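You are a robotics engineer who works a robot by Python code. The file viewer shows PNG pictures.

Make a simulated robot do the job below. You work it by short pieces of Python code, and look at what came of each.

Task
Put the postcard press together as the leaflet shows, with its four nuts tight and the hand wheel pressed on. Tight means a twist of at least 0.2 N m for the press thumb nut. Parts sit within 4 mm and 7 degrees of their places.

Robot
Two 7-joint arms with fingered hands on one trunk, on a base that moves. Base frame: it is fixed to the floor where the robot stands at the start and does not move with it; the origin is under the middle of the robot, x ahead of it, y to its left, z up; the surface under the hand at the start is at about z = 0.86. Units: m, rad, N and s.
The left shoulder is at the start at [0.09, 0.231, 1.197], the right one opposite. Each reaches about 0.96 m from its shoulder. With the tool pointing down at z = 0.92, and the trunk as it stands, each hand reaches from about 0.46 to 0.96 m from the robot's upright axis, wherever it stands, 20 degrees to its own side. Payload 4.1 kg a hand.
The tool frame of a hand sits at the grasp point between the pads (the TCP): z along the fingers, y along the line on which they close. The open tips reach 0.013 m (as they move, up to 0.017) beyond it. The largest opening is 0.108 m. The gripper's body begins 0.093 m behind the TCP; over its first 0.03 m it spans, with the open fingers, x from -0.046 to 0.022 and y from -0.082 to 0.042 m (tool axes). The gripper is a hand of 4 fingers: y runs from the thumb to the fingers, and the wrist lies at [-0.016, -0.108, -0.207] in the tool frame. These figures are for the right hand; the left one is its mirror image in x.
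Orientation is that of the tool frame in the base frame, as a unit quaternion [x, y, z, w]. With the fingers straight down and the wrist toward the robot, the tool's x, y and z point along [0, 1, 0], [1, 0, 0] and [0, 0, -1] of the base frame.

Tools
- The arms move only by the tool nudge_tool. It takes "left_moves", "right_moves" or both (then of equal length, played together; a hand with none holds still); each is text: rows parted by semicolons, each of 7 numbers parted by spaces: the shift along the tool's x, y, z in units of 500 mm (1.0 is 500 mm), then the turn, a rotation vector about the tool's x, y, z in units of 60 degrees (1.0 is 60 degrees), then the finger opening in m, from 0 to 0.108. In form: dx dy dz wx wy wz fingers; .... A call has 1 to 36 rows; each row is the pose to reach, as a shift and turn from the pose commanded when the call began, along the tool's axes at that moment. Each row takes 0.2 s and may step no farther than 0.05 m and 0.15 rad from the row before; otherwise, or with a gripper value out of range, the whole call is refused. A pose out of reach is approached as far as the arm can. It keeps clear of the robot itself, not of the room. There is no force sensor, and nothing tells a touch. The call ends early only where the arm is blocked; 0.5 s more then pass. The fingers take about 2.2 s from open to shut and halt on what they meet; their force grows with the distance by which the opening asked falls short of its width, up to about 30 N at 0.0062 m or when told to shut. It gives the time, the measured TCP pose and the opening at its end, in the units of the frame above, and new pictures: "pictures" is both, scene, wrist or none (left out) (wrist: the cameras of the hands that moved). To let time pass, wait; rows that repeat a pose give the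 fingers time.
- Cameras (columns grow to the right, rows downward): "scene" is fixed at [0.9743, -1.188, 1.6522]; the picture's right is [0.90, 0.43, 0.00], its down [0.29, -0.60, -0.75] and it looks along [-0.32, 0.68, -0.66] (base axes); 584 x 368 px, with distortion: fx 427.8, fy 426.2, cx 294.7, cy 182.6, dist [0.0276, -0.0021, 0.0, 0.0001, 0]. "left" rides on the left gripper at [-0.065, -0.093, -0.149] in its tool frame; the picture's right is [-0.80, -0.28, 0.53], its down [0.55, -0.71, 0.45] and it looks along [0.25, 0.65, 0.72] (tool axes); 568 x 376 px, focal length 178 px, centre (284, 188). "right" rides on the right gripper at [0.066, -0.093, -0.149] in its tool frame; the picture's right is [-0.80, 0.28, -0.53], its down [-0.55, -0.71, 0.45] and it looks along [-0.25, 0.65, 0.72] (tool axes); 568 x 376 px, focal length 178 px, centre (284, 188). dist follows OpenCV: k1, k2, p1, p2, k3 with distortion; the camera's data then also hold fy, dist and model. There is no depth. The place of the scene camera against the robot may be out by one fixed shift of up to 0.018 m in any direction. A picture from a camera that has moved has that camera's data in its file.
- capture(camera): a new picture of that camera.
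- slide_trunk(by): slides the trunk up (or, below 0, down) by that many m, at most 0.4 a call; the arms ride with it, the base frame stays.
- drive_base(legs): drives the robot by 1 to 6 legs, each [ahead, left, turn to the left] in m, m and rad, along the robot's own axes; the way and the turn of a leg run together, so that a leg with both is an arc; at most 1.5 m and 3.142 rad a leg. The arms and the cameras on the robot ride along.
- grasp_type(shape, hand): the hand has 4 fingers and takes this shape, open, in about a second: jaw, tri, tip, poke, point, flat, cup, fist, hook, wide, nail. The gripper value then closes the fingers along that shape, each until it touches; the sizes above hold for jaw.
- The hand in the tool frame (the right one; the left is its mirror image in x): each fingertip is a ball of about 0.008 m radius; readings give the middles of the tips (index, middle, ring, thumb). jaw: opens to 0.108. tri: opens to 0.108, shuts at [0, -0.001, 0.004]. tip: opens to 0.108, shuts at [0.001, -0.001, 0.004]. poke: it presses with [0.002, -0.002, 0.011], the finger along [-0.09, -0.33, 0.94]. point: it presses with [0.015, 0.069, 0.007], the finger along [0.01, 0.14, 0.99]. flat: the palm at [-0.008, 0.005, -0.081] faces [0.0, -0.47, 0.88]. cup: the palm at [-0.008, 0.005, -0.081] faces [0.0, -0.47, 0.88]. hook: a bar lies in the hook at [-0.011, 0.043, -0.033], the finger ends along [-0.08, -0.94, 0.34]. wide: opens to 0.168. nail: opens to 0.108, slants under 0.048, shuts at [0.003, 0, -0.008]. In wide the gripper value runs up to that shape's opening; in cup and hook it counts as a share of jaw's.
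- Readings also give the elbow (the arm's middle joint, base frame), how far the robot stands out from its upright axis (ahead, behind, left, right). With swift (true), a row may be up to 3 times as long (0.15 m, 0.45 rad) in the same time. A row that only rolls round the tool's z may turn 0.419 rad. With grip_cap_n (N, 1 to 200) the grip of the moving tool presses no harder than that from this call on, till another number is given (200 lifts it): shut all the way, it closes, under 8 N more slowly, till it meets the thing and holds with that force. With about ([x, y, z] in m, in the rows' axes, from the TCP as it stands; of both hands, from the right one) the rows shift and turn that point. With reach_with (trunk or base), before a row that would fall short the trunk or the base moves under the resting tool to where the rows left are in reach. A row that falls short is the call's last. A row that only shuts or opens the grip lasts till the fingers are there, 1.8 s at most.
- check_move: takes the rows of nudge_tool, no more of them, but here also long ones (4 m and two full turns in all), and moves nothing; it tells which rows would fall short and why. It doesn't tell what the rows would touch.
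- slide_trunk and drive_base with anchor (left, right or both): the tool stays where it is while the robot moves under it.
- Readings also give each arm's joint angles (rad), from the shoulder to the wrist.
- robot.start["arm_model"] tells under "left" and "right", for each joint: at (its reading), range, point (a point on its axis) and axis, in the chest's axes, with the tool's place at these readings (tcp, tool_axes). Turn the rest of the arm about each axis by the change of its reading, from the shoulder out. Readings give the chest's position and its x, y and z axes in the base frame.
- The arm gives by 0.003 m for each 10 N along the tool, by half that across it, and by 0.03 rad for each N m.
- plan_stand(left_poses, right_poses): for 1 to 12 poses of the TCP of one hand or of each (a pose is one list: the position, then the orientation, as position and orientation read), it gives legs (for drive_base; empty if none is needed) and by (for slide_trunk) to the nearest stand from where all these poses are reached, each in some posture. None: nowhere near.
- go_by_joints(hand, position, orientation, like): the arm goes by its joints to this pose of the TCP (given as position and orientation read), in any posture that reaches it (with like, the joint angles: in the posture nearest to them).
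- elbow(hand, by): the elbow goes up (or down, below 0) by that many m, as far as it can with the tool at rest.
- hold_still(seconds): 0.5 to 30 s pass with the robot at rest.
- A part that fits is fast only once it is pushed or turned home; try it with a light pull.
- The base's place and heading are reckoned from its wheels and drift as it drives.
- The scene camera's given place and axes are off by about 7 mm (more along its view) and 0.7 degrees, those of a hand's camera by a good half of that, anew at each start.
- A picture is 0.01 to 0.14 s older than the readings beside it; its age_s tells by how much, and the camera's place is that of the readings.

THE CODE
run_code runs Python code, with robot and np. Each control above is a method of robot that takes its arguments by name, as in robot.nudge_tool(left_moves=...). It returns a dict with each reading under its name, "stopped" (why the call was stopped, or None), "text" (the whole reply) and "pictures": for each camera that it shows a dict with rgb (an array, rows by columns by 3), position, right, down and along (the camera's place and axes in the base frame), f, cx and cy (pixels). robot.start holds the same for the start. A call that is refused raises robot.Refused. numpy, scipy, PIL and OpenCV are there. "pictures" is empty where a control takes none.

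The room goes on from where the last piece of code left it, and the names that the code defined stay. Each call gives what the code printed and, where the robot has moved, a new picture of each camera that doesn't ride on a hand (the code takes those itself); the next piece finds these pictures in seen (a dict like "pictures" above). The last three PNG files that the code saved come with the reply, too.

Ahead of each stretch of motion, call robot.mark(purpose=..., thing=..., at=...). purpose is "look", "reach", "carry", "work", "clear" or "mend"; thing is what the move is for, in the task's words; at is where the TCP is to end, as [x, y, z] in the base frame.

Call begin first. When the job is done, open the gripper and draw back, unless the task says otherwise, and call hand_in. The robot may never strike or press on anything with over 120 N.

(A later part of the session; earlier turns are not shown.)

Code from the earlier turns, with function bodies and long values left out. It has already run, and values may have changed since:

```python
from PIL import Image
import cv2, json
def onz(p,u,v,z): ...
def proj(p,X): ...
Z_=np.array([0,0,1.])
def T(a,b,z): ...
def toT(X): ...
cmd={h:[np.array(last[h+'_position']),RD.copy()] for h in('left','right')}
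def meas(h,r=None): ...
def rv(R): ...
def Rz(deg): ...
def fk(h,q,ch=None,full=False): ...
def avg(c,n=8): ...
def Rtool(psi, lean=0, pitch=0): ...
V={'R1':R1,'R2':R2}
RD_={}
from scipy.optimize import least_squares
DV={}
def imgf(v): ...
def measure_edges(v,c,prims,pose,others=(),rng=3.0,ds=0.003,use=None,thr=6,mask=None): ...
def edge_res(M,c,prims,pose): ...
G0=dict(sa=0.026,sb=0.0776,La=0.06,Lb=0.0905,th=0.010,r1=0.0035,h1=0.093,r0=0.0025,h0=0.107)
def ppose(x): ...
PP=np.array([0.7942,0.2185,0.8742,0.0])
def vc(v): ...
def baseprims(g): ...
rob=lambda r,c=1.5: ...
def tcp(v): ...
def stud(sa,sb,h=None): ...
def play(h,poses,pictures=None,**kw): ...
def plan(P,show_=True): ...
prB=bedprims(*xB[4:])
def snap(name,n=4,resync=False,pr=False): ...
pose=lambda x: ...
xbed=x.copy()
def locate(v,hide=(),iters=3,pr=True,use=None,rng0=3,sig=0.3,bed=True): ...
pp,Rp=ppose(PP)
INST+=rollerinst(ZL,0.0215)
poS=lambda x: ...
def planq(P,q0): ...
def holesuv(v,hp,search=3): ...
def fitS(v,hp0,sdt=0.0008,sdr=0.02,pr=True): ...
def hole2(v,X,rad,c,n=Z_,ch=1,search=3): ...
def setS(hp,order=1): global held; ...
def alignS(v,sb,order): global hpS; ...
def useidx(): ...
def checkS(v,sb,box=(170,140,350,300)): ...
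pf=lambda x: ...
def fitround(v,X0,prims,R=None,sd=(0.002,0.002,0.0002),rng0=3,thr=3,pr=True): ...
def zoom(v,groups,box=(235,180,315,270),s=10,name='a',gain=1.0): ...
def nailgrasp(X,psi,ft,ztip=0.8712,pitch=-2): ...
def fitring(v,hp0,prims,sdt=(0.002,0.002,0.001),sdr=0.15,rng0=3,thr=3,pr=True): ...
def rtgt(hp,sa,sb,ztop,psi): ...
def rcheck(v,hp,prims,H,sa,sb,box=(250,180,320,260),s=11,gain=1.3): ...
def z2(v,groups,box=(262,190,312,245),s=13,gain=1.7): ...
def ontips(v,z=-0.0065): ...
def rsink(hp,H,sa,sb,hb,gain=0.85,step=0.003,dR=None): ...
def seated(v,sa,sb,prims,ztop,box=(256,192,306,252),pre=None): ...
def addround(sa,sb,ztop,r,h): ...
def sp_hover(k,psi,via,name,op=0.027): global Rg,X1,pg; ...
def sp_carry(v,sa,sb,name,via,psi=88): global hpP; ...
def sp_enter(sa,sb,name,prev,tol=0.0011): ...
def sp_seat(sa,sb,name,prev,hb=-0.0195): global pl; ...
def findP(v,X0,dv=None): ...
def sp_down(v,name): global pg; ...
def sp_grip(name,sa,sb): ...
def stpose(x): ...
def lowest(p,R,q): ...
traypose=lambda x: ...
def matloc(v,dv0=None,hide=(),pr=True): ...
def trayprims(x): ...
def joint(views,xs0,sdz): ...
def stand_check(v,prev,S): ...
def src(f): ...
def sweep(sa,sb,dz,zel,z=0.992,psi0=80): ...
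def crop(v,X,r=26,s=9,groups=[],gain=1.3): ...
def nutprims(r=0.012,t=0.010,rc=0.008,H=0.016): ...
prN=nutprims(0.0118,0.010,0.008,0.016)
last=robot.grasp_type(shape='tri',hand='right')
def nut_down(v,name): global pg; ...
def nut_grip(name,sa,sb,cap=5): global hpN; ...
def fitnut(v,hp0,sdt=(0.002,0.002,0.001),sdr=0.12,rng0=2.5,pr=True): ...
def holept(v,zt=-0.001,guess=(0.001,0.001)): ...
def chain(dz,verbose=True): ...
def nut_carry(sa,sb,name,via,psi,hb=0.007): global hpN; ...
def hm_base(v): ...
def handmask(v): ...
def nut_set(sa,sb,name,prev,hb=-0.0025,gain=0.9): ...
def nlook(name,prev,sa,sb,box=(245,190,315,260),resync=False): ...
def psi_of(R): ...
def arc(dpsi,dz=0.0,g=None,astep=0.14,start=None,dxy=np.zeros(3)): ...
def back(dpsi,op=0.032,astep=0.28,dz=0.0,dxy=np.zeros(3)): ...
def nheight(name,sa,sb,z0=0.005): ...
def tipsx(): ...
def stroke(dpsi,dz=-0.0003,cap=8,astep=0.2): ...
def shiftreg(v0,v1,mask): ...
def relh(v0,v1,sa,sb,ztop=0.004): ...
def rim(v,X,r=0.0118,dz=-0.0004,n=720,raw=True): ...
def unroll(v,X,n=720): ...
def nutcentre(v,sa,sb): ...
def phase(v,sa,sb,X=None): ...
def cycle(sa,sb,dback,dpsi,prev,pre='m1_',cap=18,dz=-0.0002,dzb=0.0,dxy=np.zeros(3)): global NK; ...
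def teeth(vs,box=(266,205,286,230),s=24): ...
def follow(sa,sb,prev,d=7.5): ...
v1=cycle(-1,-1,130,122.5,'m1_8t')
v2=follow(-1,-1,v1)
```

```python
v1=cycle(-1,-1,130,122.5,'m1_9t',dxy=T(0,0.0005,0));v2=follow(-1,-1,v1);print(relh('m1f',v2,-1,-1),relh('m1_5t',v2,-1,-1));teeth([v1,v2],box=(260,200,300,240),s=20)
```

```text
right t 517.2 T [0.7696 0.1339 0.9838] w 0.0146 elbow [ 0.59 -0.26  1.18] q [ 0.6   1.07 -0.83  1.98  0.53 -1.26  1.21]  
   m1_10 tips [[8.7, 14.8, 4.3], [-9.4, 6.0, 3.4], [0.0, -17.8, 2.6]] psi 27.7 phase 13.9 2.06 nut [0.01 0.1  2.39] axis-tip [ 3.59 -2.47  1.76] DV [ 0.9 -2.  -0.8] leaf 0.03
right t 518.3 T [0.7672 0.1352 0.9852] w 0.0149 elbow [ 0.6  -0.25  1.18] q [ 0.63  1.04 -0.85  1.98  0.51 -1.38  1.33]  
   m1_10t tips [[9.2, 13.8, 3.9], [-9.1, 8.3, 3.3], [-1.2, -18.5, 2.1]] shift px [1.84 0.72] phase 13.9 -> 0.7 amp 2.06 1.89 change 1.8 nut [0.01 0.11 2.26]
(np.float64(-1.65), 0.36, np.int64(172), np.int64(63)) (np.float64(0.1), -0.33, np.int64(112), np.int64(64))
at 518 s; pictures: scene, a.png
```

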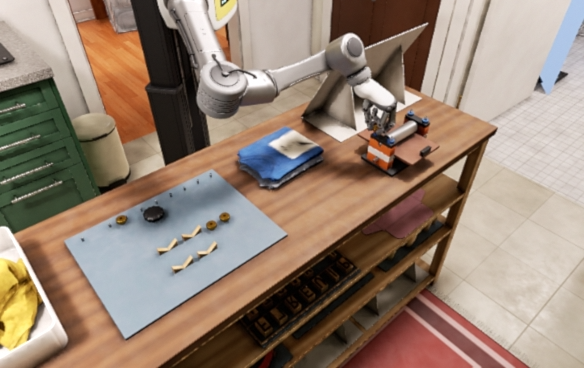

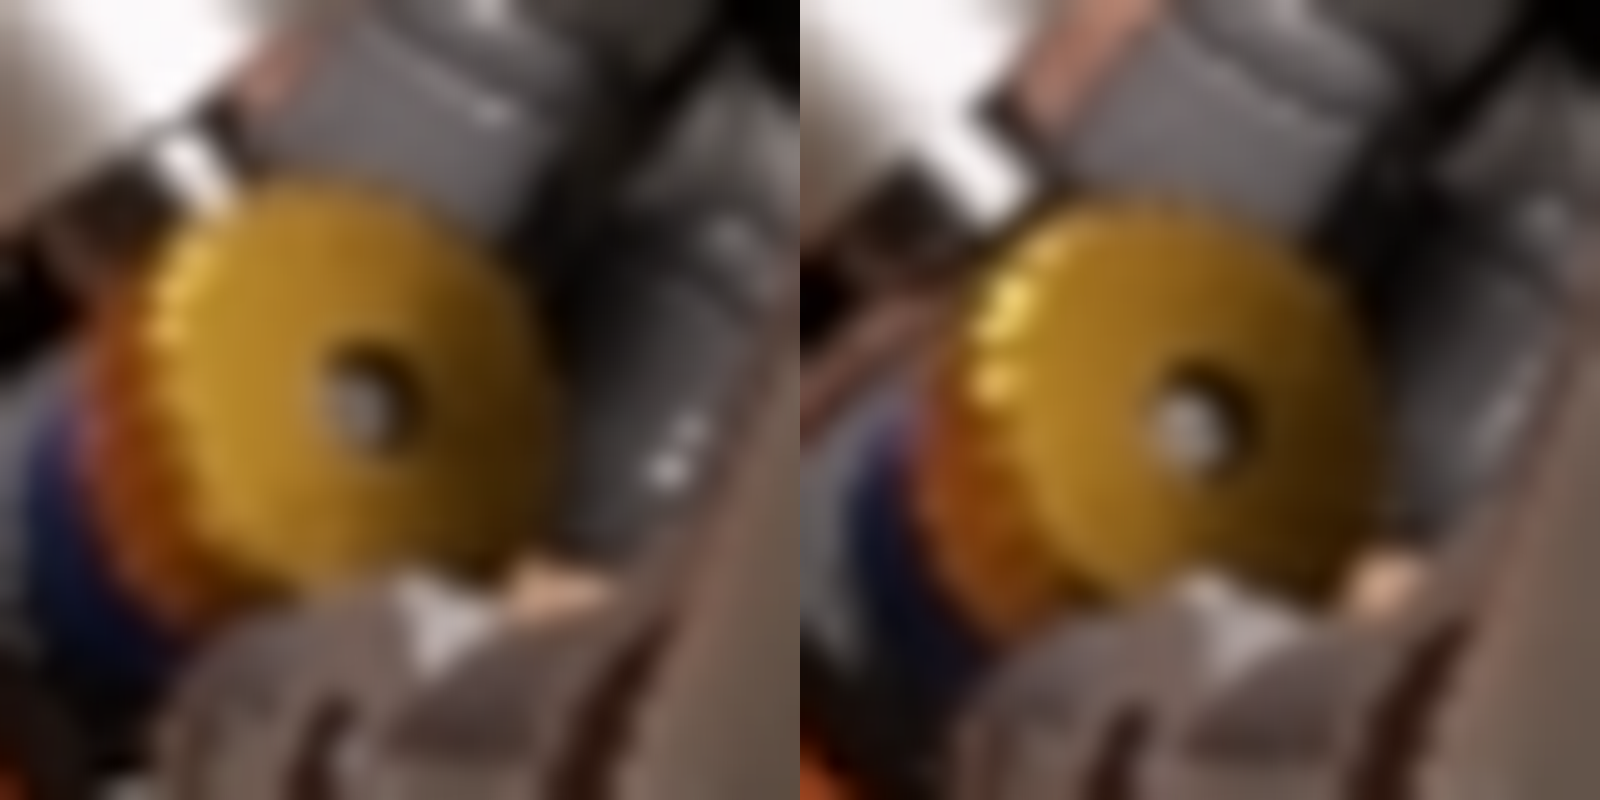

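```python
def fullpose(v):
    c=vc(v);x=np.zeros(4);prs=baseprims(G0)+INST
    pf=lambda x:(ppose(PP)[0]+x[:3],Rz(np.degrees(x[3]))@Rp)
    for it in range(3):
        M=measure_edges(v,c,prs,pf(x),rng=3 if it<1 else 1.6,use=useidx(),others=[(prB,pose(xbed))])
        x=least_squares(lambda x:rob(edge_res(M,c,prs,pf(x))/0.3),x,x_scale=1e-3).x
    return (x[:3]*1000).round(2),round(np.degrees(x[3]),2)
for k in ['m1f','m1_8t','m1_10t']: print(k,fullpose(k),round(psi_of(tcp(k)[1]),2))
v1=cycle(-1,-1,60,52.5,'m1_10t',cap=200);v2=follow(-1,-1,v1);print(fullpose(v2),round(psi_of(tcp(v2)[1]),2));teeth([v1,v2],box=(260,200,300,240),s=20)
```

```text
m1f (array([ 0.2 , -0.03, -0.12]), np.float64(-0.58)) 20.01
m1_8t (array([ 0.09, -0.07, -0.04]), np.float64(-0.63)) 20.01
m1_10t (array([ 0.14, -0.1 , -0.07]), np.float64(-0.69)) 20.17
right t 523.4 T [0.7701 0.1351 0.983 ] w 0.0125 elbow [ 0.6  -0.26  1.19] q [ 0.63  1.09 -0.87  1.99  0.55 -1.26  1.23]  
   m1_11 tips [[1.1, 13.9, 4.2], [-10.3, 3.6, 1.6], [-0.5, -18.6, 2.9]] psi 27.5 phase 1.3 2.56 nut [0.   0.07 1.92] axis-tip [ 3.46 -1.9   1.04] DV [ 1.7 -1.5 -0.4] leaf 0.028
right t 524.5 T [0.7681 0.1336 0.9827] w 0.0096 elbow [ 0.6  -0.25  1.18] q [ 0.63  1.05 -0.86  1.98  0.52 -1.36  1.34]  
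   m1_11t tips [[7.6, 14.8, 5.1], [-11.3, -7.4, -5.8], [0.2, -17.3, 1.1]] shift px [-1.31 -1.34] phase 1.3 -> 8.0 amp 2.56 3.27 change -8.3 nut [0.03 0.18 0.33]
(array([-0.24, -0.1 ,  0.23]), np.float64(-1.33)) 20.25
at 525 s; pictures: scene, a.png
```

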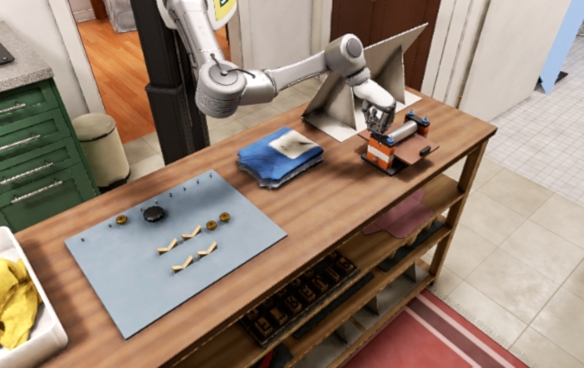

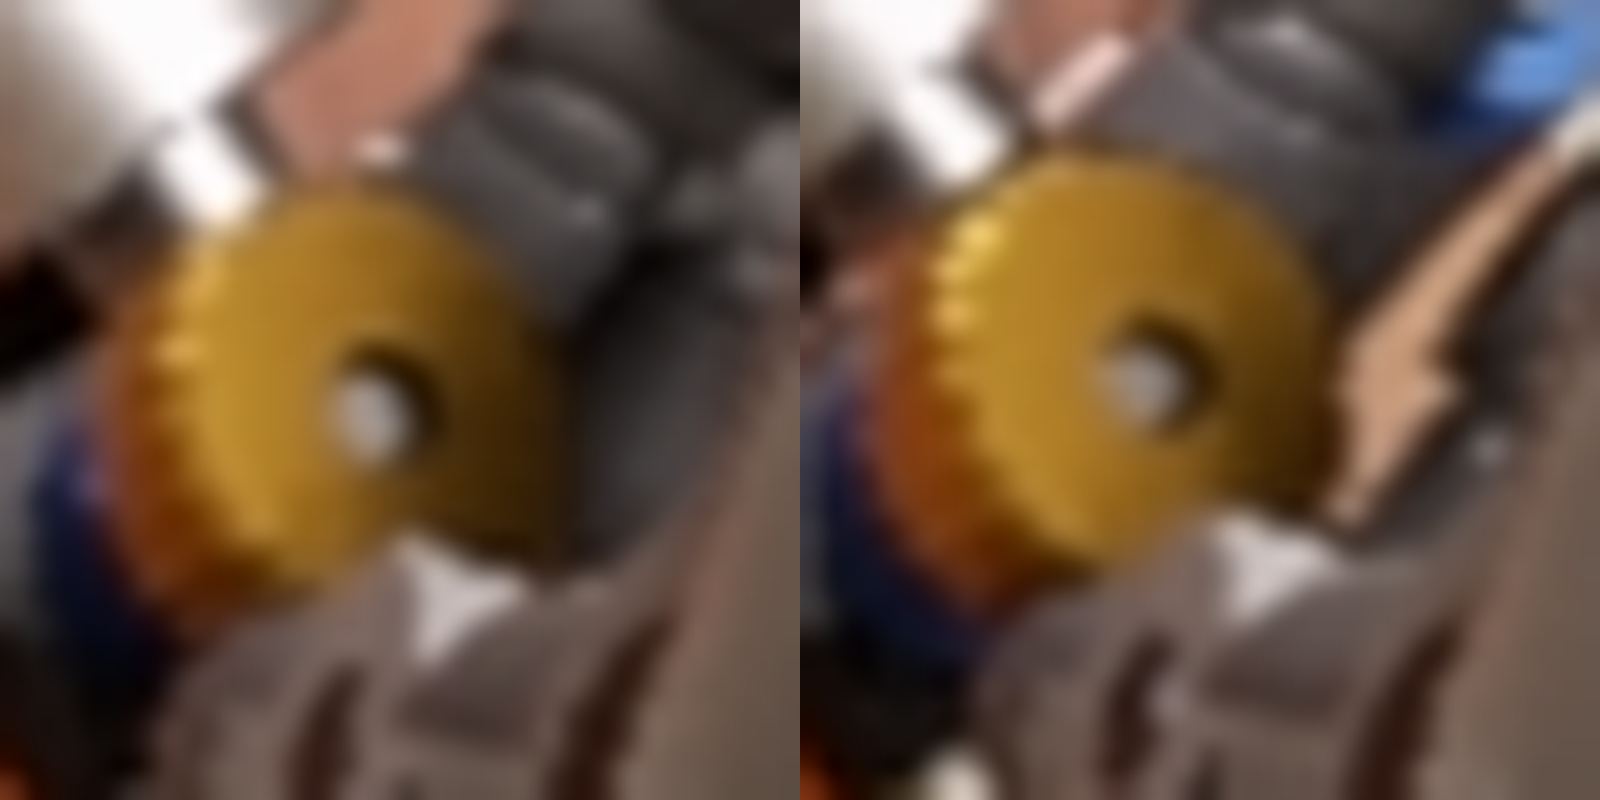

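```python
for k in ['m1_8','m1_9','m1_9t','m1_10','m1_10t','m1_11','m1_11t']: print(k,fullpose(k),(toT(DV[k])*1000).round(1),round(psi_of(tcp(k)[1]),2),phase(k,-1,-1)[:2],RD_[k][0]['right_joint angles'])
print(last['text'])
ims=[zoom(k,[],gain=1.5,name=None,s=7,box=(245,160,330,260)) for k in ['m1_9t','m1_11','m1_11t']]
Image.fromarray(np.hstack(ims)).save('a.png')
avg_=avg('scene',6);Image.fromarray(avg_['rgb'][85:185,330:450].astype(np.uint8)).resize((1200,1000),Image.LANCZOS).save('b.png')
```

```text
m1_8 (array([ 1.29,  0.65, -1.38]), np.float64(-0.69)) [ 0.1 -1.1 -1.8] 27.36 (np.float64(9.6), np.float64(2.38)) [0.555, 1.007, -0.737, 1.977, 0.517, -1.326, 1.141]
m1_9 (array([ 0.53,  0.16, -0.51]), np.float64(-0.62)) [ 1.5 -1.7 -0.3] 27.65 (np.float64(11.4), np.float64(2.76)) [0.583, 1.045, -0.784, 1.988, 0.538, -1.302, 1.176]
m1_9t (array([ 0.13, -0.01, -0.1 ]), np.float64(-0.55)) [ 1.3 -1.3 -1.1] 20.11 (np.float64(4.9), np.float64(3.28)) [0.595, 1.011, -0.796, 1.979, 0.492, -1.398, 1.295]
m1_10 (array([ 0.59,  0.17, -0.55]), np.float64(-0.67)) [ 0.9 -2.  -0.8] 27.65 (np.float64(13.9), np.float64(2.06)) [0.6, 1.066, -0.829, 1.979, 0.534, -1.265, 1.206]
m1_10t (array([ 0.14, -0.1 , -0.07]), np.float64(-0.69)) [ 0.8 -0.1 -0.8] 20.17 (np.float64(13.9), np.float64(2.29)) [0.627, 1.042, -0.85, 1.983, 0.506, -1.375, 1.33]
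m1_11 (array([ 0.69,  0.21, -0.68]), np.float64(-0.69)) [ 1.7 -1.5 -0.4] 27.55 (np.float64(1.3), np.float64(2.56)) [0.627, 1.087, -0.866, 1.988, 0.546, -1.257, 1.234]
m1_11t (array([-0.24, -0.1 ,  0.23]), np.float64(-1.33)) [ 1.6 -1.3  0.1] 20.25 (np.float64(9.5), np.float64(3.26)) [0.632, 1.051, -0.86, 1.983, 0.515, -1.365, 1.335]
clock: 524.5
left_position: [0.5699, 0.494, 1.1466]
left_orientation: [0.464, 0.836, 0.131, 0.263]
left_width: 0.1081
left_shape: jaw
left_fingertips: [[-0.0093, 0.0612, 0.004], [0.0103, 0.0618, 0.0034], [0.0276, 0.0625, -0.0009], [0.0069, -0.0607, 0.0019]]
left_joint angles: [1.436, 1.609, -1.587, 2.175, -2.812, 0.846, -1.117]
left_elbow: [0.1116, 0.603, 1.4247]
right_position: [0.757, -0.1863, 0.9827]
right_orientation: [0.73, 0.684, -0.002, 0.005]
right_width: 0.0096
right_shape: tri
right_fingertips: [[0.0076, 0.0148, 0.0051], [-0.0113, -0.0074, -0.0058], [-0.0277, -0.0036, -0.0716], [0.0002, -0.0173, 0.0011]]
right_joint angles: [0.632, 1.051, -0.86, 1.983, 0.515, -1.365, 1.335]
right_elbow: [0.4491, -0.4706, 1.1765]
right joints allow a turn about the tool's z of: [1.745, -4.014]
trunk travel left (down, up): [-0.826, 0.114]
robot x, y, heading: [0.0435, -0.02, 0.257]
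stands out: [0.701, 0.289, 0.664, 0.619]
chest position: [0.0484, -0.0209, 1.3178]
chest axes: [[0.9675, 0.2527, -0.0017], [-0.2527, 0.9675, 0.0019], [0.0021, -0.0014, 1.0]]
at 525 s; pictures: a.png, b.png
```

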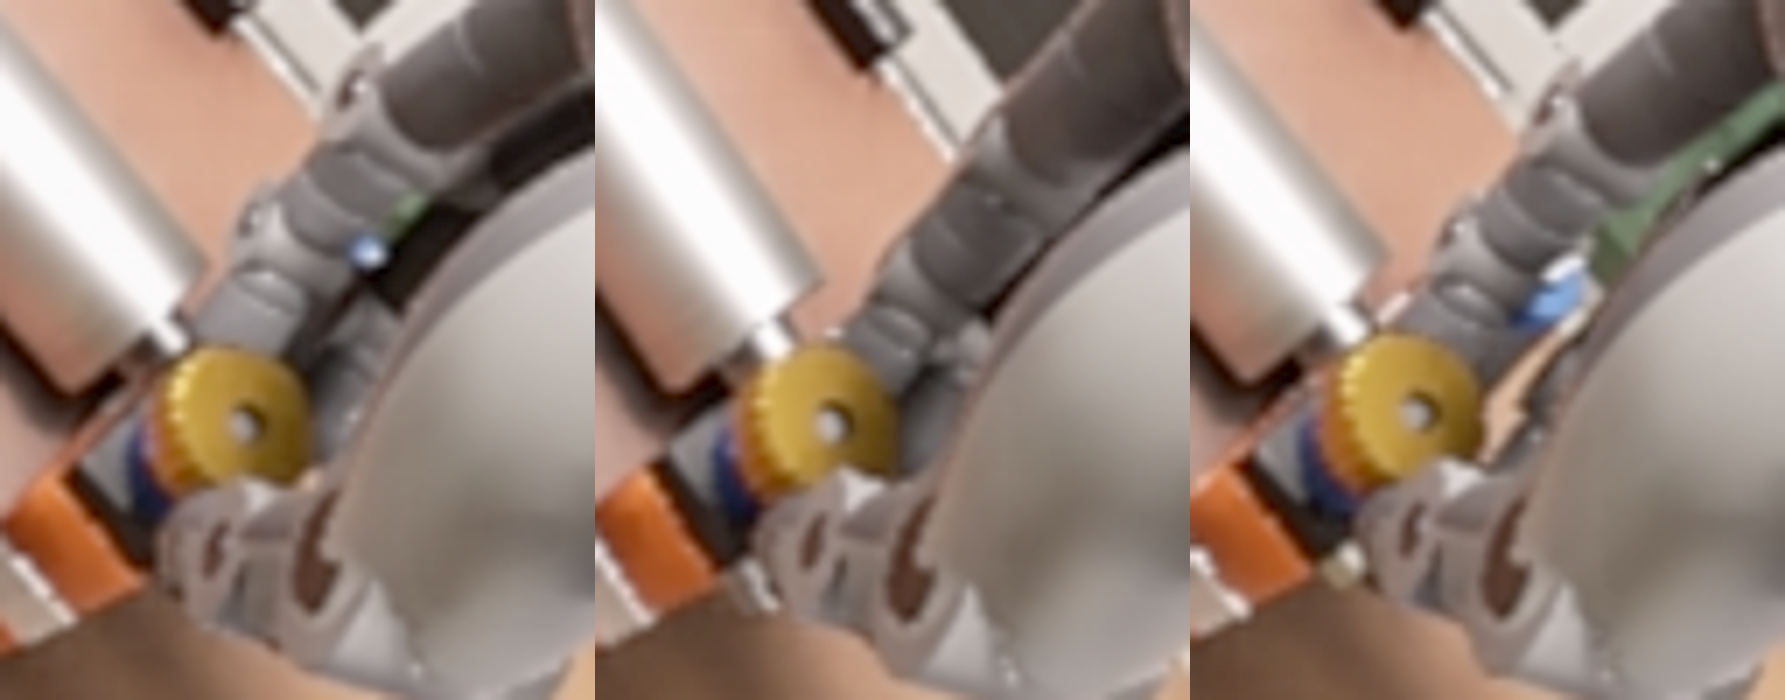

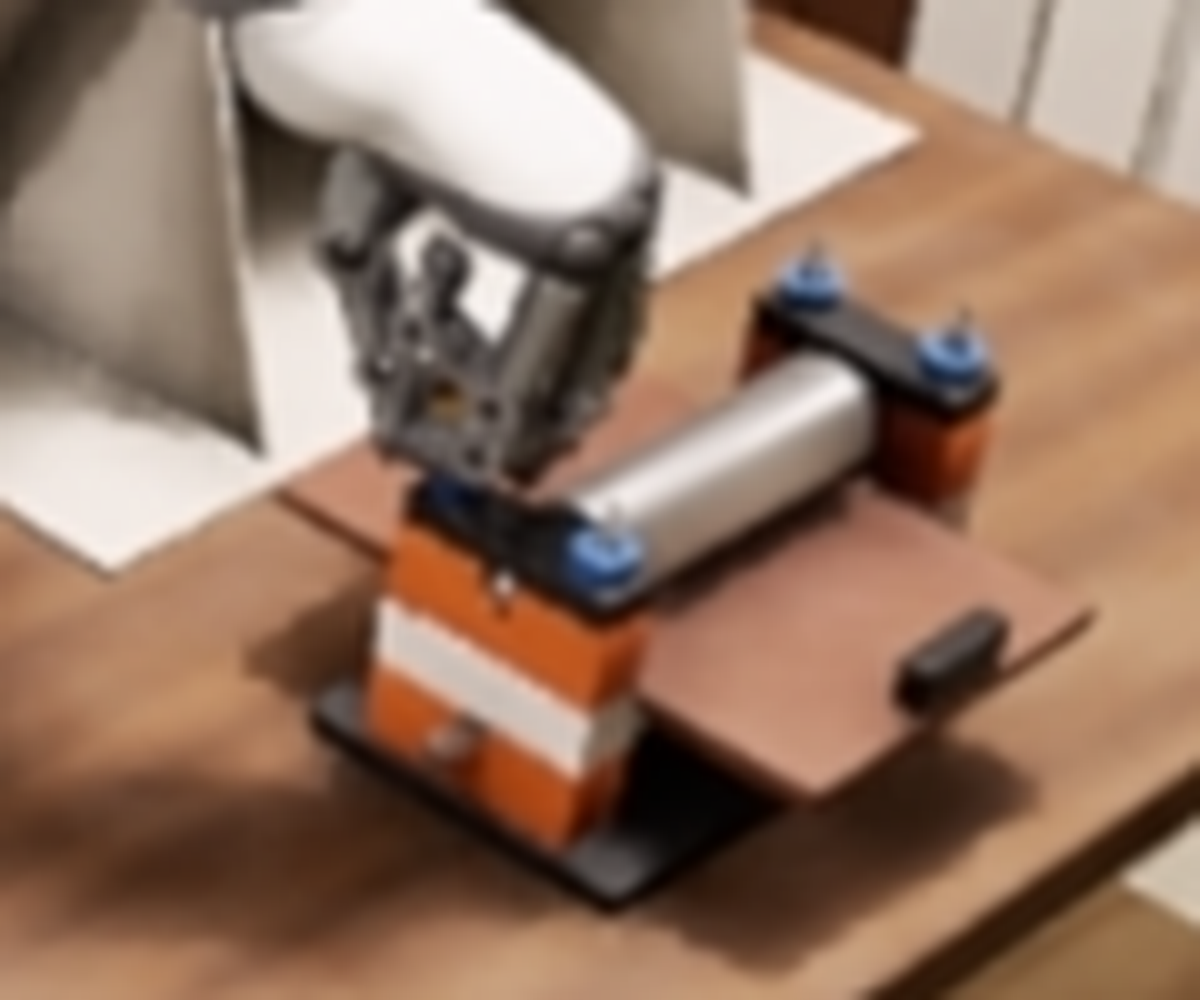

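```python
p0,R0_=cmd['right']
play('right',[(p0,R0_,0.031),(p0+0.0005*Z_,R0_,0.031)]);v='m1O';snap(v,8);DV[v]=DV['m1_9t'].copy();locate(v,use=useidx());print(tipsx(),fullpose(v));p,R=tcp(v)
X=nutcentre(v,-1,-1);print('nut in tool',(R.T@(X-p)*1000).round(2),(Rp.T@(X-stud(-1,-1))*1000).round(2),phase(v,-1,-1)[:2],(nheight(v,-1,-1)*1000).round(2))
z2(v,[(baseprims(G0)+INST,ppose(PP),(0,255,0)),(prN,(X,Rp),(0,255,255))],box=(250,185,320,260),s=12,gain=1.3)
```

```text
right t 526.4 T [0.7654 0.1406 0.9849] w 0.034 elbow [ 0.6  -0.25  1.18] q [ 0.64  1.04 -0.86  1.98  0.52 -1.37  1.34]  
m1O shift [ 0.66 -1.45 -0.01] sd [0.26 0.23 0.32] n 254 135 med 0.26 0.47
tips [[8.5, 23.3, 3.9], [-8.5, 23.5, 4.0], [-1.3, -25.0, 2.1]] (array([ 0.15, -0.12, -0.15]), np.float64(-1.35))
nut in tool [-0.96 -0.61  0.49] [0.11 1.13 0.81] (np.float64(11.8), np.float64(2.9)) [0.01 0.08 1.02]
at 526 s; pictures: scene, a.png
```

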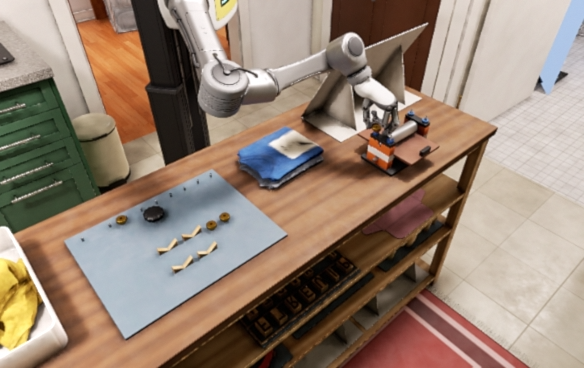

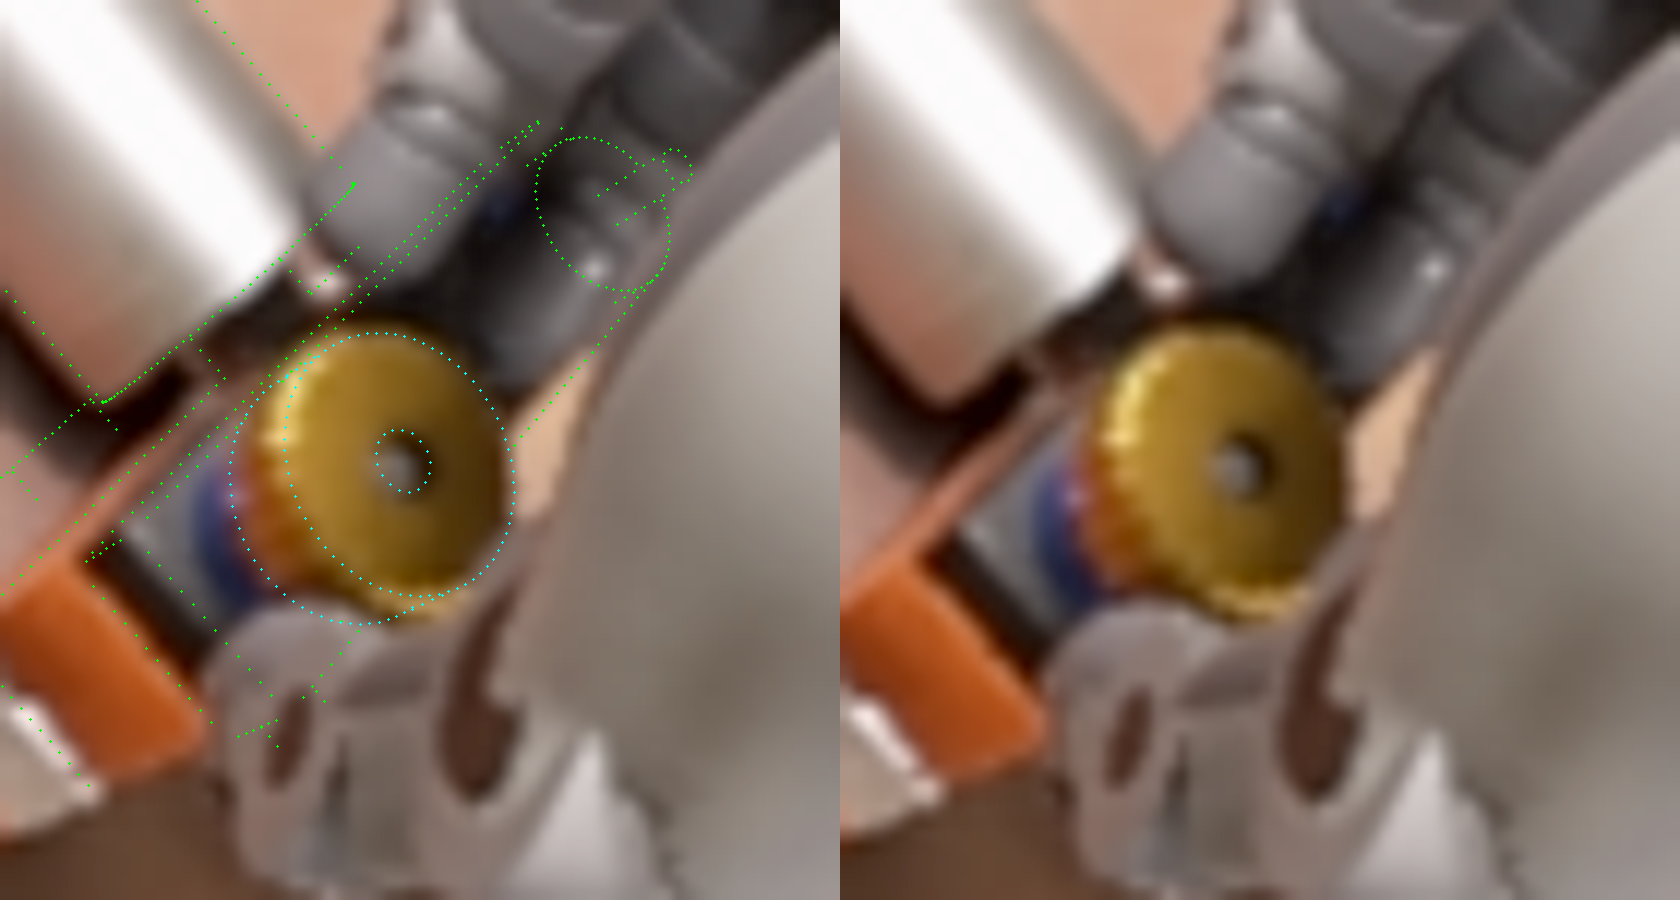

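```python
for k in ['q1g','q3d','q2a','q2e','q4a','q4d','m1a','m1c','m1e','m1f','m1g','m1_2','m1j','m1k','m1_10t','m1_11t','m1O']: print(k,round(psi_of(tcp(k)[1])),fullpose(k),(toT(DV[k])*1000).round(1))
V['S21']=avg('scene',10)
def sreg(v0,v1,pts,r=6):
    out=[]
    for u in pts:
        m=np.zeros(V[v0]['rgb'].shape[:2],np.uint8);cv2.circle(m,u,r,1,-1);out.append(shiftreg(v0,v1,m).round(2))
    return out
for s0 in ['S15','S16','S19']:
    print(s0,sreg(s0,'S21',[(391,173),(437,146),(425,153),(424,124),(410,113),(362,155),(286,236)]))
```

```text
q1g 90 (array([ 0.83,  0.63, -0.79]), np.float64(0.25)) [-0.2 -2.3 -0. ]
q3d 88 (array([-0.03, -0.02,  0.22]), np.float64(0.12)) [ 0.7 -2.4 -2.3]
q2a 25 (array([ 0.68,  1.34, -1.01]), np.float64(-0.12)) [ 0.1 -3.  -2.4]
q2e 25 (array([ 0.7 ,  1.18, -1.  ]), np.float64(-0.16)) [ 0.9 -2.7  0.1]
q4a 62 (array([ 2.91,  0.51, -3.71]), np.float64(-0.33)) [ 0.9 -2.   0.3]
q4d 62 (array([ 1.71,  0.22, -1.88]), np.float64(-0.2)) [-0.  -1.8 -0.2]
m1a 145 (array([ 0.49,  0.68, -1.09]), np.float64(-0.33)) [ 2.5 -3.  -1.1]
m1c 145 (array([ 0.41,  0.72, -1.27]), np.float64(-0.24)) [ 1.8 -4.   0.4]
m1e 145 (array([ 0.71,  0.91, -1.46]), np.float64(-0.3)) [ 2.1 -3.5 -0.8]
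m1f 20 (array([ 0.2 , -0.03, -0.12]), np.float64(-0.58)) [ 0.2 -0.3 -0.1]
m1g 146 (array([ 0.36,  0.83, -1.25]), np.float64(-0.25)) [ 3.5 -3.7  0.8]
m1_2 145 (array([ 0.28,  0.73, -1.03]), np.float64(-0.26)) [ 1.3 -3.3 -0.3]
m1j 72 (array([ 1.77,  1.27, -1.61]), np.float64(0.2)) [ 0.4 -2.6  0.9]
m1k 35 (array([ 0.26,  0.07, -0.18]), np.float64(-0.7)) [-0.2 -0.2 -1.4]
m1_10t 20 (array([ 0.14, -0.1 , -0.07]), np.float64(-0.69)) [ 0.8 -0.1 -0.8]
m1_11t 20 (array([-0.24, -0.1 ,  0.23]), np.float64(-1.33)) [ 1.6 -1.3  0.1]
m1O 20 (array([ 0.15, -0.12, -0.15]), np.float64(-1.35)) [ 0.7 -1.4 -0. ]
S15 [array([ 6.9 , -7.37]), array([0.04, 0.29]), array([-0.31, -0.32]), array([-3.33,  4.67]), array([ 0.54, -0.69]), array([ 0.3 , -0.33]), array([0.1 , 0.06])]
S16 [array([-0.53, -0.37]), array([-0.13,  0.07]), array([-0.26, -0.03]), array([-0.07,  0.14]), array([ 0.62, -0.75]), array([-0.27, -0.42]), array([0.08, 0.06])]
S19 [array([-0.53, -0.37]), array([-0.14,  0.07]), array([-0.26, -0.03]), array([-0.03,  0.12]), array([ 0.65, -0.77]), array([-0.26, -0.42]), array([0.07, 0.06])]
at 526 s; pictures: none, as the robot has not moved
```

```python
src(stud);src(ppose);print(PP,pp,xbed)
PP0=PP.copy();xbed0=np.array(xbed).copy()
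def movepress(dxy,dyaw):
    """dxy in table axes, about the press centre; dyaw in degrees"""
    global PP,pp,Rp,xbed
    PP=PP.copy();PP[:2]+=dxy;PP[3]+=np.radians(dyaw);pp,Rp=ppose(PP)
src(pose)
```

```text
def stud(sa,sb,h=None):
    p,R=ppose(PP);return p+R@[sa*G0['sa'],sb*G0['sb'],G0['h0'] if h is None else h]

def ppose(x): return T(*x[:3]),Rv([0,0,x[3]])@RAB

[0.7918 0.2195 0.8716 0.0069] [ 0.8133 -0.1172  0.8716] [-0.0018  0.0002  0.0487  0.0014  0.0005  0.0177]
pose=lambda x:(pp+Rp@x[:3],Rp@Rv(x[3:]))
at 526 s; pictures: none, as the robot has not moved
```

```python
movepress([-0.0013,0.0],-0.95)
v='m1O';locate(v,use=useidx());print(fullpose(v),(nheight(v,-1,-1)*1000).round(2),phase(v,-1,-1)[:2])
OFF=np.array([0.0,-0.0004,0.0])
P=arc(22.5,g=0.031,astep=0.2);play('right',P);v='m1A';snap(v,8);DV[v]=DV['m1O'].copy();locate(v,use=useidx());p,R=tcp(v);X=nutcentre(v,-1,-1);print('nut in tool',(R.T@(X-p)*1000).round(2),phase(v,-1,-1)[:2])
p0,R0_=cmd['right'];play('right',[(p0,R0_,0.0)]*3,grip_cap_n=14);v='m1B';snap(v,8);DV[v]=DV['m1A'].copy();locate(v,use=useidx());p,R=tcp(v);X=nutcentre(v,-1,-1);print(tipsx(),'nut in tool',(R.T@(X-p)*1000).round(2),phase(v,-1,-1)[:2])
play('right',arc(-22.5,astep=0.1));v='m1C';snap(v,8);DV[v]=DV['m1O'].copy();locate(v,use=useidx());p,R=tcp(v);X=nutcentre(v,-1,-1);print(tipsx(),'nut in tool',(R.T@(X-p)*1000).round(2),phase(v,-1,-1)[:2],psi_of(R),psi_of(cmd['right'][1]),fullpose(v))
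teeth(['m1O','m1A','m1B','m1C'],box=(262,190,302,240),s=11)
```

```text
m1O shift [-0.43 -1.11 -0.29] sd [0.25 0.22 0.29] n 271 132 med 0.2 0.3
(array([ 0.48,  0.08, -0.45]), np.float64(-0.41)) [0.01 0.07 2.76] (np.float64(10.1), np.float64(2.33))
right t 527.7 T [0.7655 0.1409 0.985 ] w 0.0339 elbow [ 0.6  -0.27  1.21] q [ 0.64  1.15 -0.89  1.98  0.67 -1.06  0.99]  
m1A shift [-0.31 -2.39 -1.01] sd [0.31 0.27 0.35] n 259 88 med 0.21 0.38
nut in tool [ 0.11 -1.06 -0.03] (np.float64(10.4), np.float64(1.27))
right t 529.6 T [0.7652 0.1412 0.9837] w 0.0151 elbow [ 0.6  -0.27  1.21] q [ 0.64  1.15 -0.89  1.98  0.67 -1.06  0.98]  
m1B shift [ 0.56 -2.89 -0.11] sd [0.32 0.29 0.36] n 264 101 med 0.18 0.39
tips [[9.2, 13.0, 4.5], [-10.6, 11.8, 3.8], [-0.6, -19.3, 2.4]] nut in tool [ 1.28 -0.9  -1.11] (np.float64(12.8), np.float64(1.42))
right t 531.3 T [0.764  0.1422 0.9844] w 0.0147 elbow [ 0.6  -0.25  1.18] q [ 0.64  1.04 -0.86  1.99  0.51 -1.37  1.34]  
m1C shift [ 1.54 -1.38 -0.18] sd [0.25 0.23 0.3 ] n 269 133 med 0.19 0.29
tips [[10.3, 11.4, 4.5], [-9.9, 14.1, 4.3], [-1.1, -18.5, 2.3]] nut in tool [-0.63 -0.54 -1.49] (np.float64(10.7), np.float64(2.2)) 20.425226676994217 19.7351743794677 (array([ 0.34,  0.1 , -0.34]), np.float64(-0.37))
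at 531 s; pictures: scene, a.png
```

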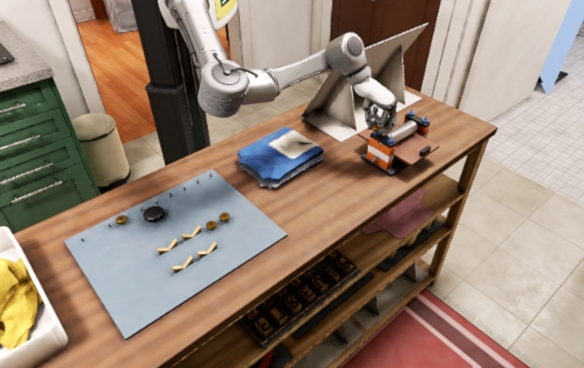

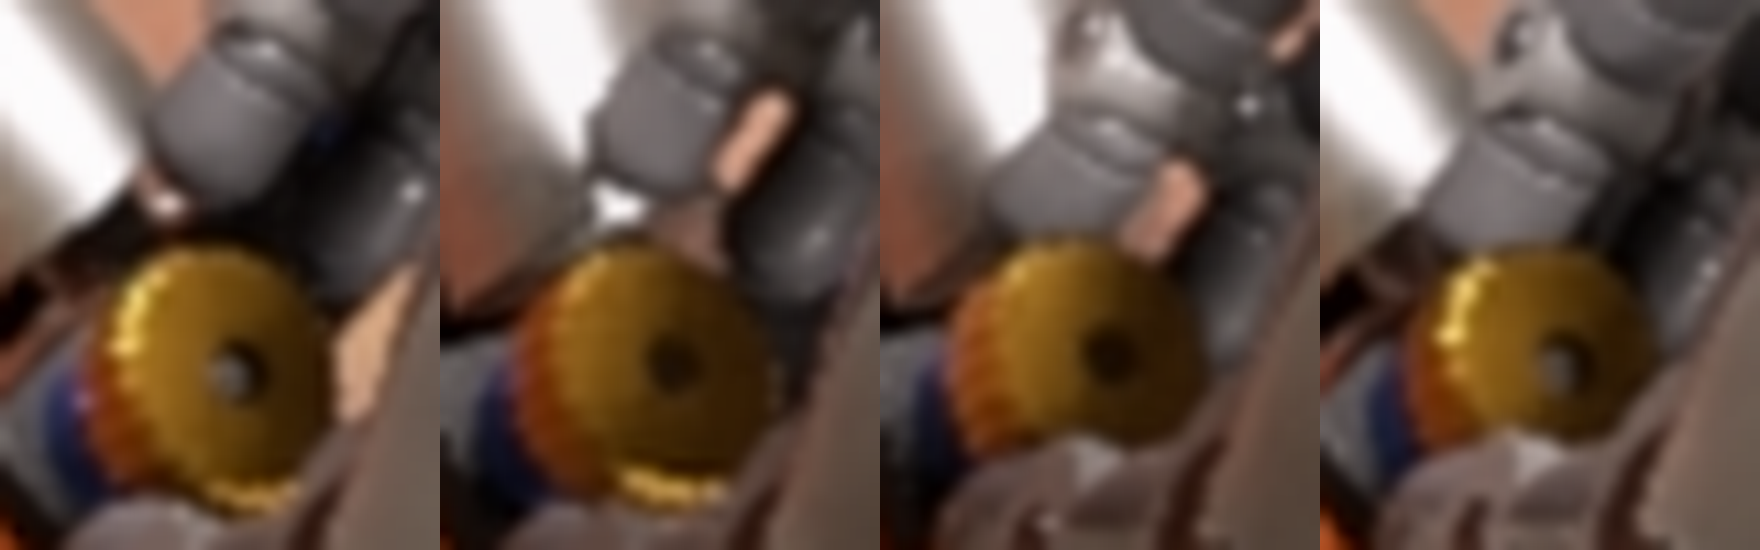

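```python
for k,c_ in [('m1f',19.74),('m1_1e',19.74),('m1_2e',19.74),('m1m',19.74),('m1_3',19.74),('m1_4',19.74),('m1_5t',19.74),('m1_6t',19.74),('m1_7t',19.74),('m1_8t',19.74),('m1_9t',19.74),('m1_10',27.24),('m1_10t',19.74),('m1_11',27.24),('m1_11t',19.74),('m1O',19.74),('m1A',42.24),('m1B',42.24),('m1C',19.74)]:
    R=tcp(k)[1];r=RD_[k][0];Rq=meas('right',r)[1];Rf=fk('right',r['right_joint angles'],(np.array(r['chest position']),np.array(r['chest axes']).T))[1]
    print(k,round(psi_of(R)-c_,2),round(psi_of(Rq)-c_,2),round(psi_of(Rf)-c_,2),np.degrees(rv(Rtool(c_).T@R)).round(2))
for d in (10,20,30): plan(arc(-d))
```

```text
m1f 0.27 0.15 0.08 [-0.31 -0.36 -0.27]
m1_1e 0.32 -0.02 0.07 [-0.61 -0.15 -0.32]
m1_2e 0.29 -0.02 -0.07 [-0.26 -0.18 -0.29]
m1m 0.21 -0.02 -0.09 [-0.35 -0.25 -0.21]
m1_3 0.25 -0.02 -0.01 [-0.63 -0.3  -0.25]
m1_4 0.39 -0.02 0.0 [-0.26 -0.17 -0.39]
m1_5t 0.51 0.15 0.24 [-0.65 -0.31 -0.51]
m1_6t 0.33 0.07 0.11 [-0.51 -0.43 -0.33]
m1_7t 0.36 0.23 0.13 [-0.42 -0.61 -0.36]
m1_8t 0.27 -0.18 0.07 [-0.5  -0.59 -0.26]
m1_9t 0.37 0.07 0.02 [-0.32 -0.36 -0.36]
m1_10 0.41 0.02 0.07 [-0.56 -0.33 -0.41]
m1_10t 0.43 0.15 0.2 [-0.42 -0.57 -0.43]
m1_11 0.31 -0.06 0.04 [-0.61 -0.33 -0.31]
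m1_11t 0.51 0.23 0.3 [-0.16 -0.41 -0.51]
m1O 0.47 0.14 0.2 [-0.16 -0.24 -0.47]
m1A 0.28 0.01 -0.0 [-0.24 -0.44 -0.28]
m1B 0.38 0.1 0.1 [-0.14 -0.42 -0.38]
m1C 0.69 0.39 0.41 [-0.38 -0.4  -0.68]
rows 3 err 0.0 end q [ 0.65  0.99 -0.86  1.95  0.48 -1.49  1.47] min margin [1.79 1.39 1.71 0.56 2.36 0.51 1.53] j6 -1.49 -1.4 j2max 1.02 elbow end [ 0.6  -0.23  1.17] min elbow z 1.165 leaf 0.036
rows 4 err 0.0 end q [ 0.67  0.93 -0.85  1.92  0.46 -1.63  1.6 ] min margin [1.79 1.34 1.71 0.56 2.36 0.37 1.4 ] j6 -1.63 -1.41 j2max 1.02 elbow end [ 0.6  -0.21  1.16] min elbow z 1.155 leaf 0.036
rows 5 err 0.0 end q [ 0.69  0.88 -0.84  1.88  0.45 -1.76  1.73] min margin [1.79 1.28 1.71 0.56 2.36 0.24 1.28] j6 -1.76 -1.41 j2max 1.02 elbow end [ 0.6  -0.19  1.15] min elbow z 1.146 leaf 0.033
at 531 s; pictures: none, as the robot has not moved
```

```python
def tlook(v,prev,sa,sb):
    snap(v,8);DV[v]=DV[prev].copy();locate(v,use=useidx(),pr=False);p,R=tcp(v);X=nutcentre(v,sa,sb)
    print(v,tipsx(),'nut in tool',(R.T@(X-p)*1000).round(2),'phase',phase(v,sa,sb,X)[:2],'psi',round(psi_of(R),2),'lag',round(psi_of(R)-psi_of(cmd['right'][1]),2),'press',fullpose(v)[1],'DV',(toT(DV[v])*1000).round(1))
play('right',arc(-15,astep=0.09),grip_cap_n=22);tlook('m1D','m1C',-1,-1)
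teeth(['m1C','m1D'],box=(255,185,310,245),s=14)
```

```text
right t 532.8 T [0.7646 0.1397 0.9853] w 0.0119 elbow [ 0.6  -0.22  1.16] q [ 0.66  0.97 -0.86  1.96  0.47 -1.58  1.55]  
m1D tips [[10.9, 12.1, 4.0], [-11.0, 12.6, 3.7], [-1.1, -18.5, 2.3]] nut in tool [ 0.23  0.26 -0.63] phase (np.float64(3.0), np.float64(3.32)) psi 5.37 lag 0.64 press -0.01 DV [ 0.8 -1.4  0.4]
at 533 s; pictures: scene, a.png
```

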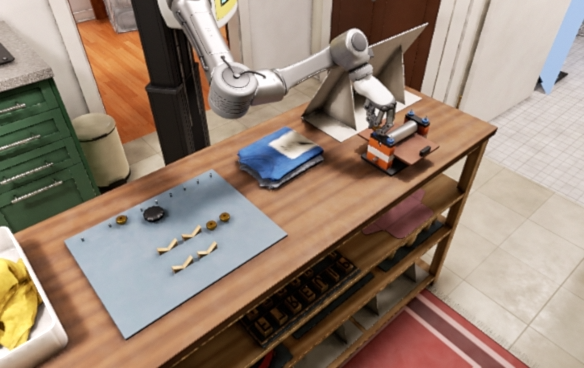

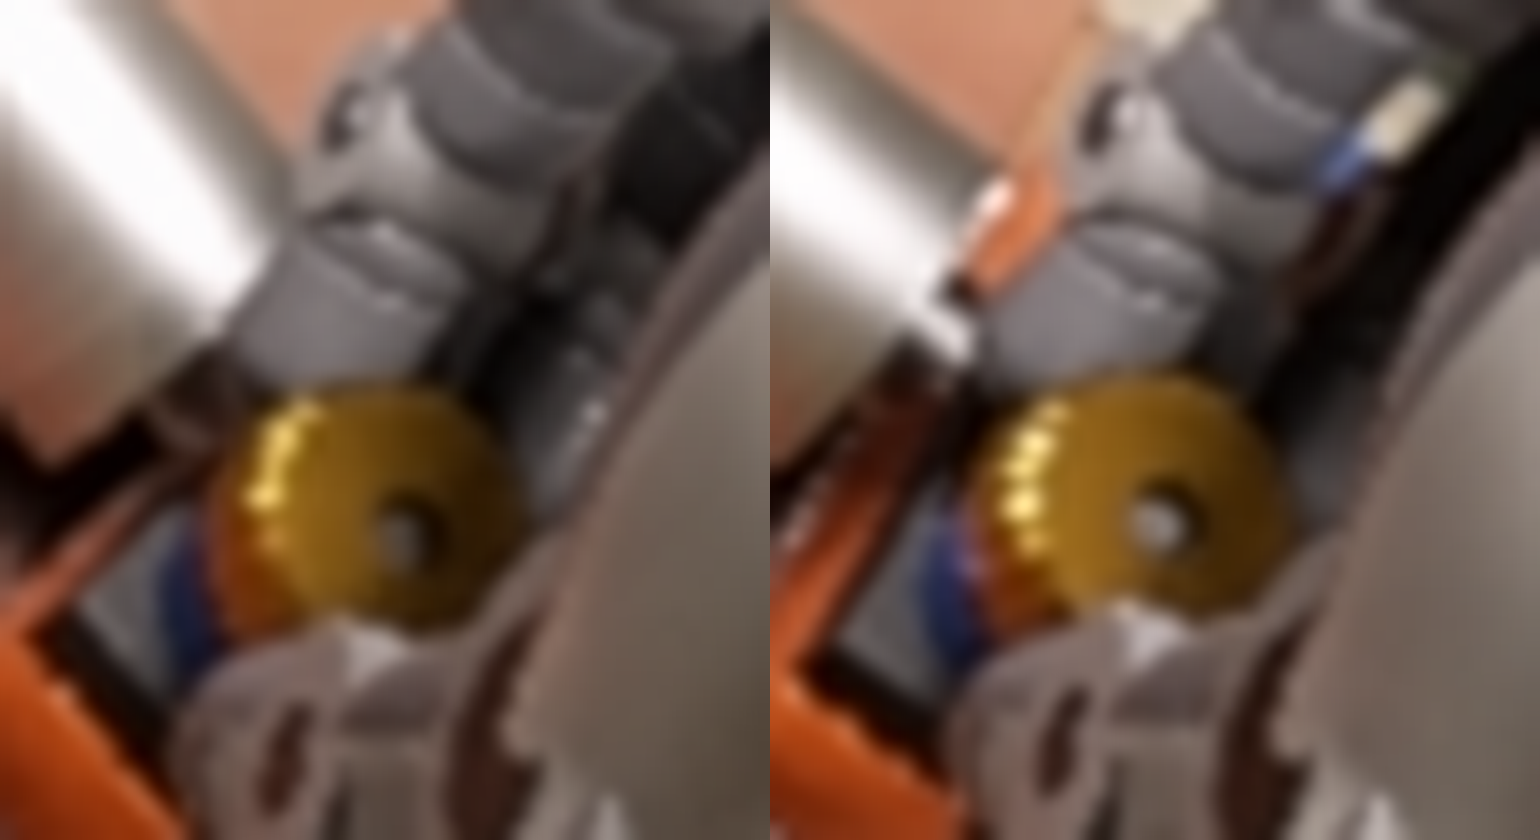

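```python
last=robot.hold_still(seconds=1.0);tlook('m1E','m1D',-1,-1)
a,b=imgf('m1D'),imgf('m1E')
for nm,u,r in [('index',(280,205),5),('idx2',(283,198),5),('thumb',(279,236),6),('nut',(282,222),6),('block',(258,238),6),('roller',(262,203),6)]:
    m=np.zeros((376,568),np.uint8);cv2.circle(m,u,r,1,-1);print(nm,shiftreg('m1D','m1E',m).round(2))
print(RD_['m1D'][0]['right_joint angles'],last['right_joint angles'])
teeth(['m1D','m1E'],box=(255,185,310,245),s=14)
```

```text
m1E tips [[10.3, 12.9, 4.0], [-9.1, 12.4, 3.9], [-1.1, -18.5, 2.3]] nut in tool [ 0.76 -0.2  -0.79] phase (np.float64(3.7), np.float64(4.18)) psi 5.32 lag 0.58 press -0.14 DV [ 0.8 -1.4  0.3]
index [ 0.85 -0.02]
idx2 [ 0.83 -0.15]
thumb [-0.02  0.17]
nut [-0.44  0.35]
block [1.66 1.66]
roller [-0.13  0.33]
[0.658, 0.967, -0.862, 1.962, 0.466, -1.578, 1.552] [0.66, 0.967, -0.864, 1.962, 0.466, -1.578, 1.552]
at 534 s; pictures: scene, a.png
```

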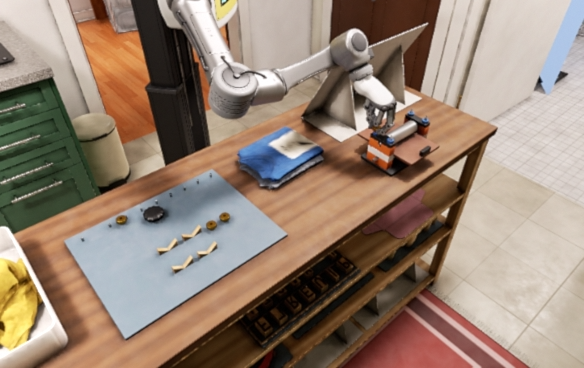

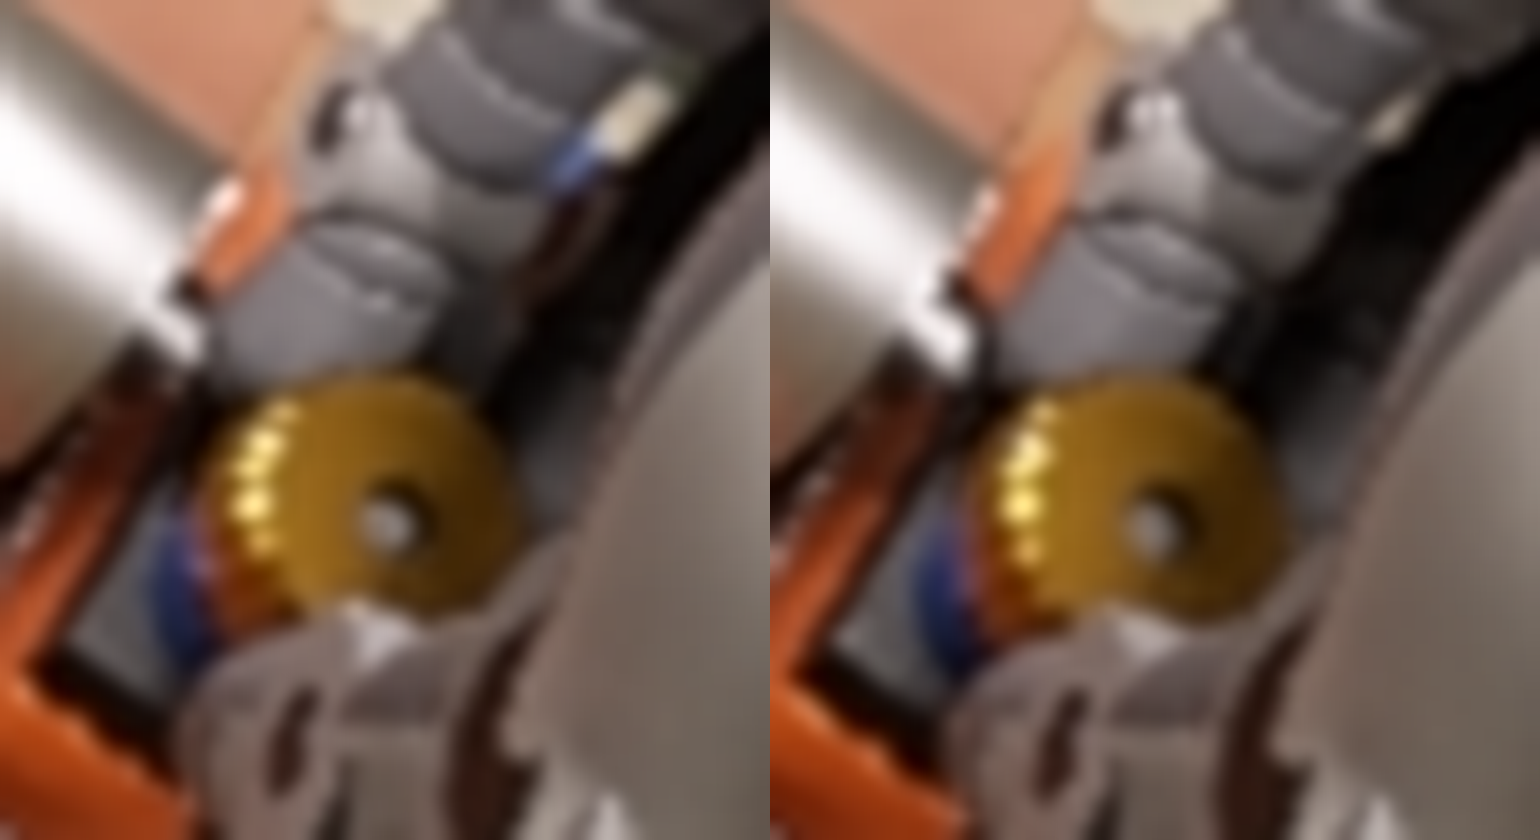

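```python
P=back(37.5,op=0.031);p1,R1=P[-1][:2];P+=[(p1,R1,0.031),(p1,R1,0.0),(p1,R1,0.0)]+arc(-37.5,g=0.0,astep=0.16,start=(p1,R1))
play('right',P,grip_cap_n=22);tlook('m1F','m1E',-1,-1)
teeth(['m1E','m1F'],box=(255,185,310,245),s=14)
```

```text
right t 538.7 T [0.7661 0.1357 0.9853] w 0.0122 elbow [ 0.6  -0.23  1.16] q [ 0.66  0.97 -0.86  1.96  0.47 -1.58  1.55]  
m1F tips [[11.3, 11.9, 3.6], [-10.9, 7.5, 3.1], [-1.1, -18.5, 2.3]] nut in tool [ 2.72 -0.82 -0.33] phase (np.float64(10.7), np.float64(2.69)) psi 5.17 lag 0.43 press -0.07 DV [ 0.1 -0.9 -0.4]
at 539 s; pictures: scene, a.png
```

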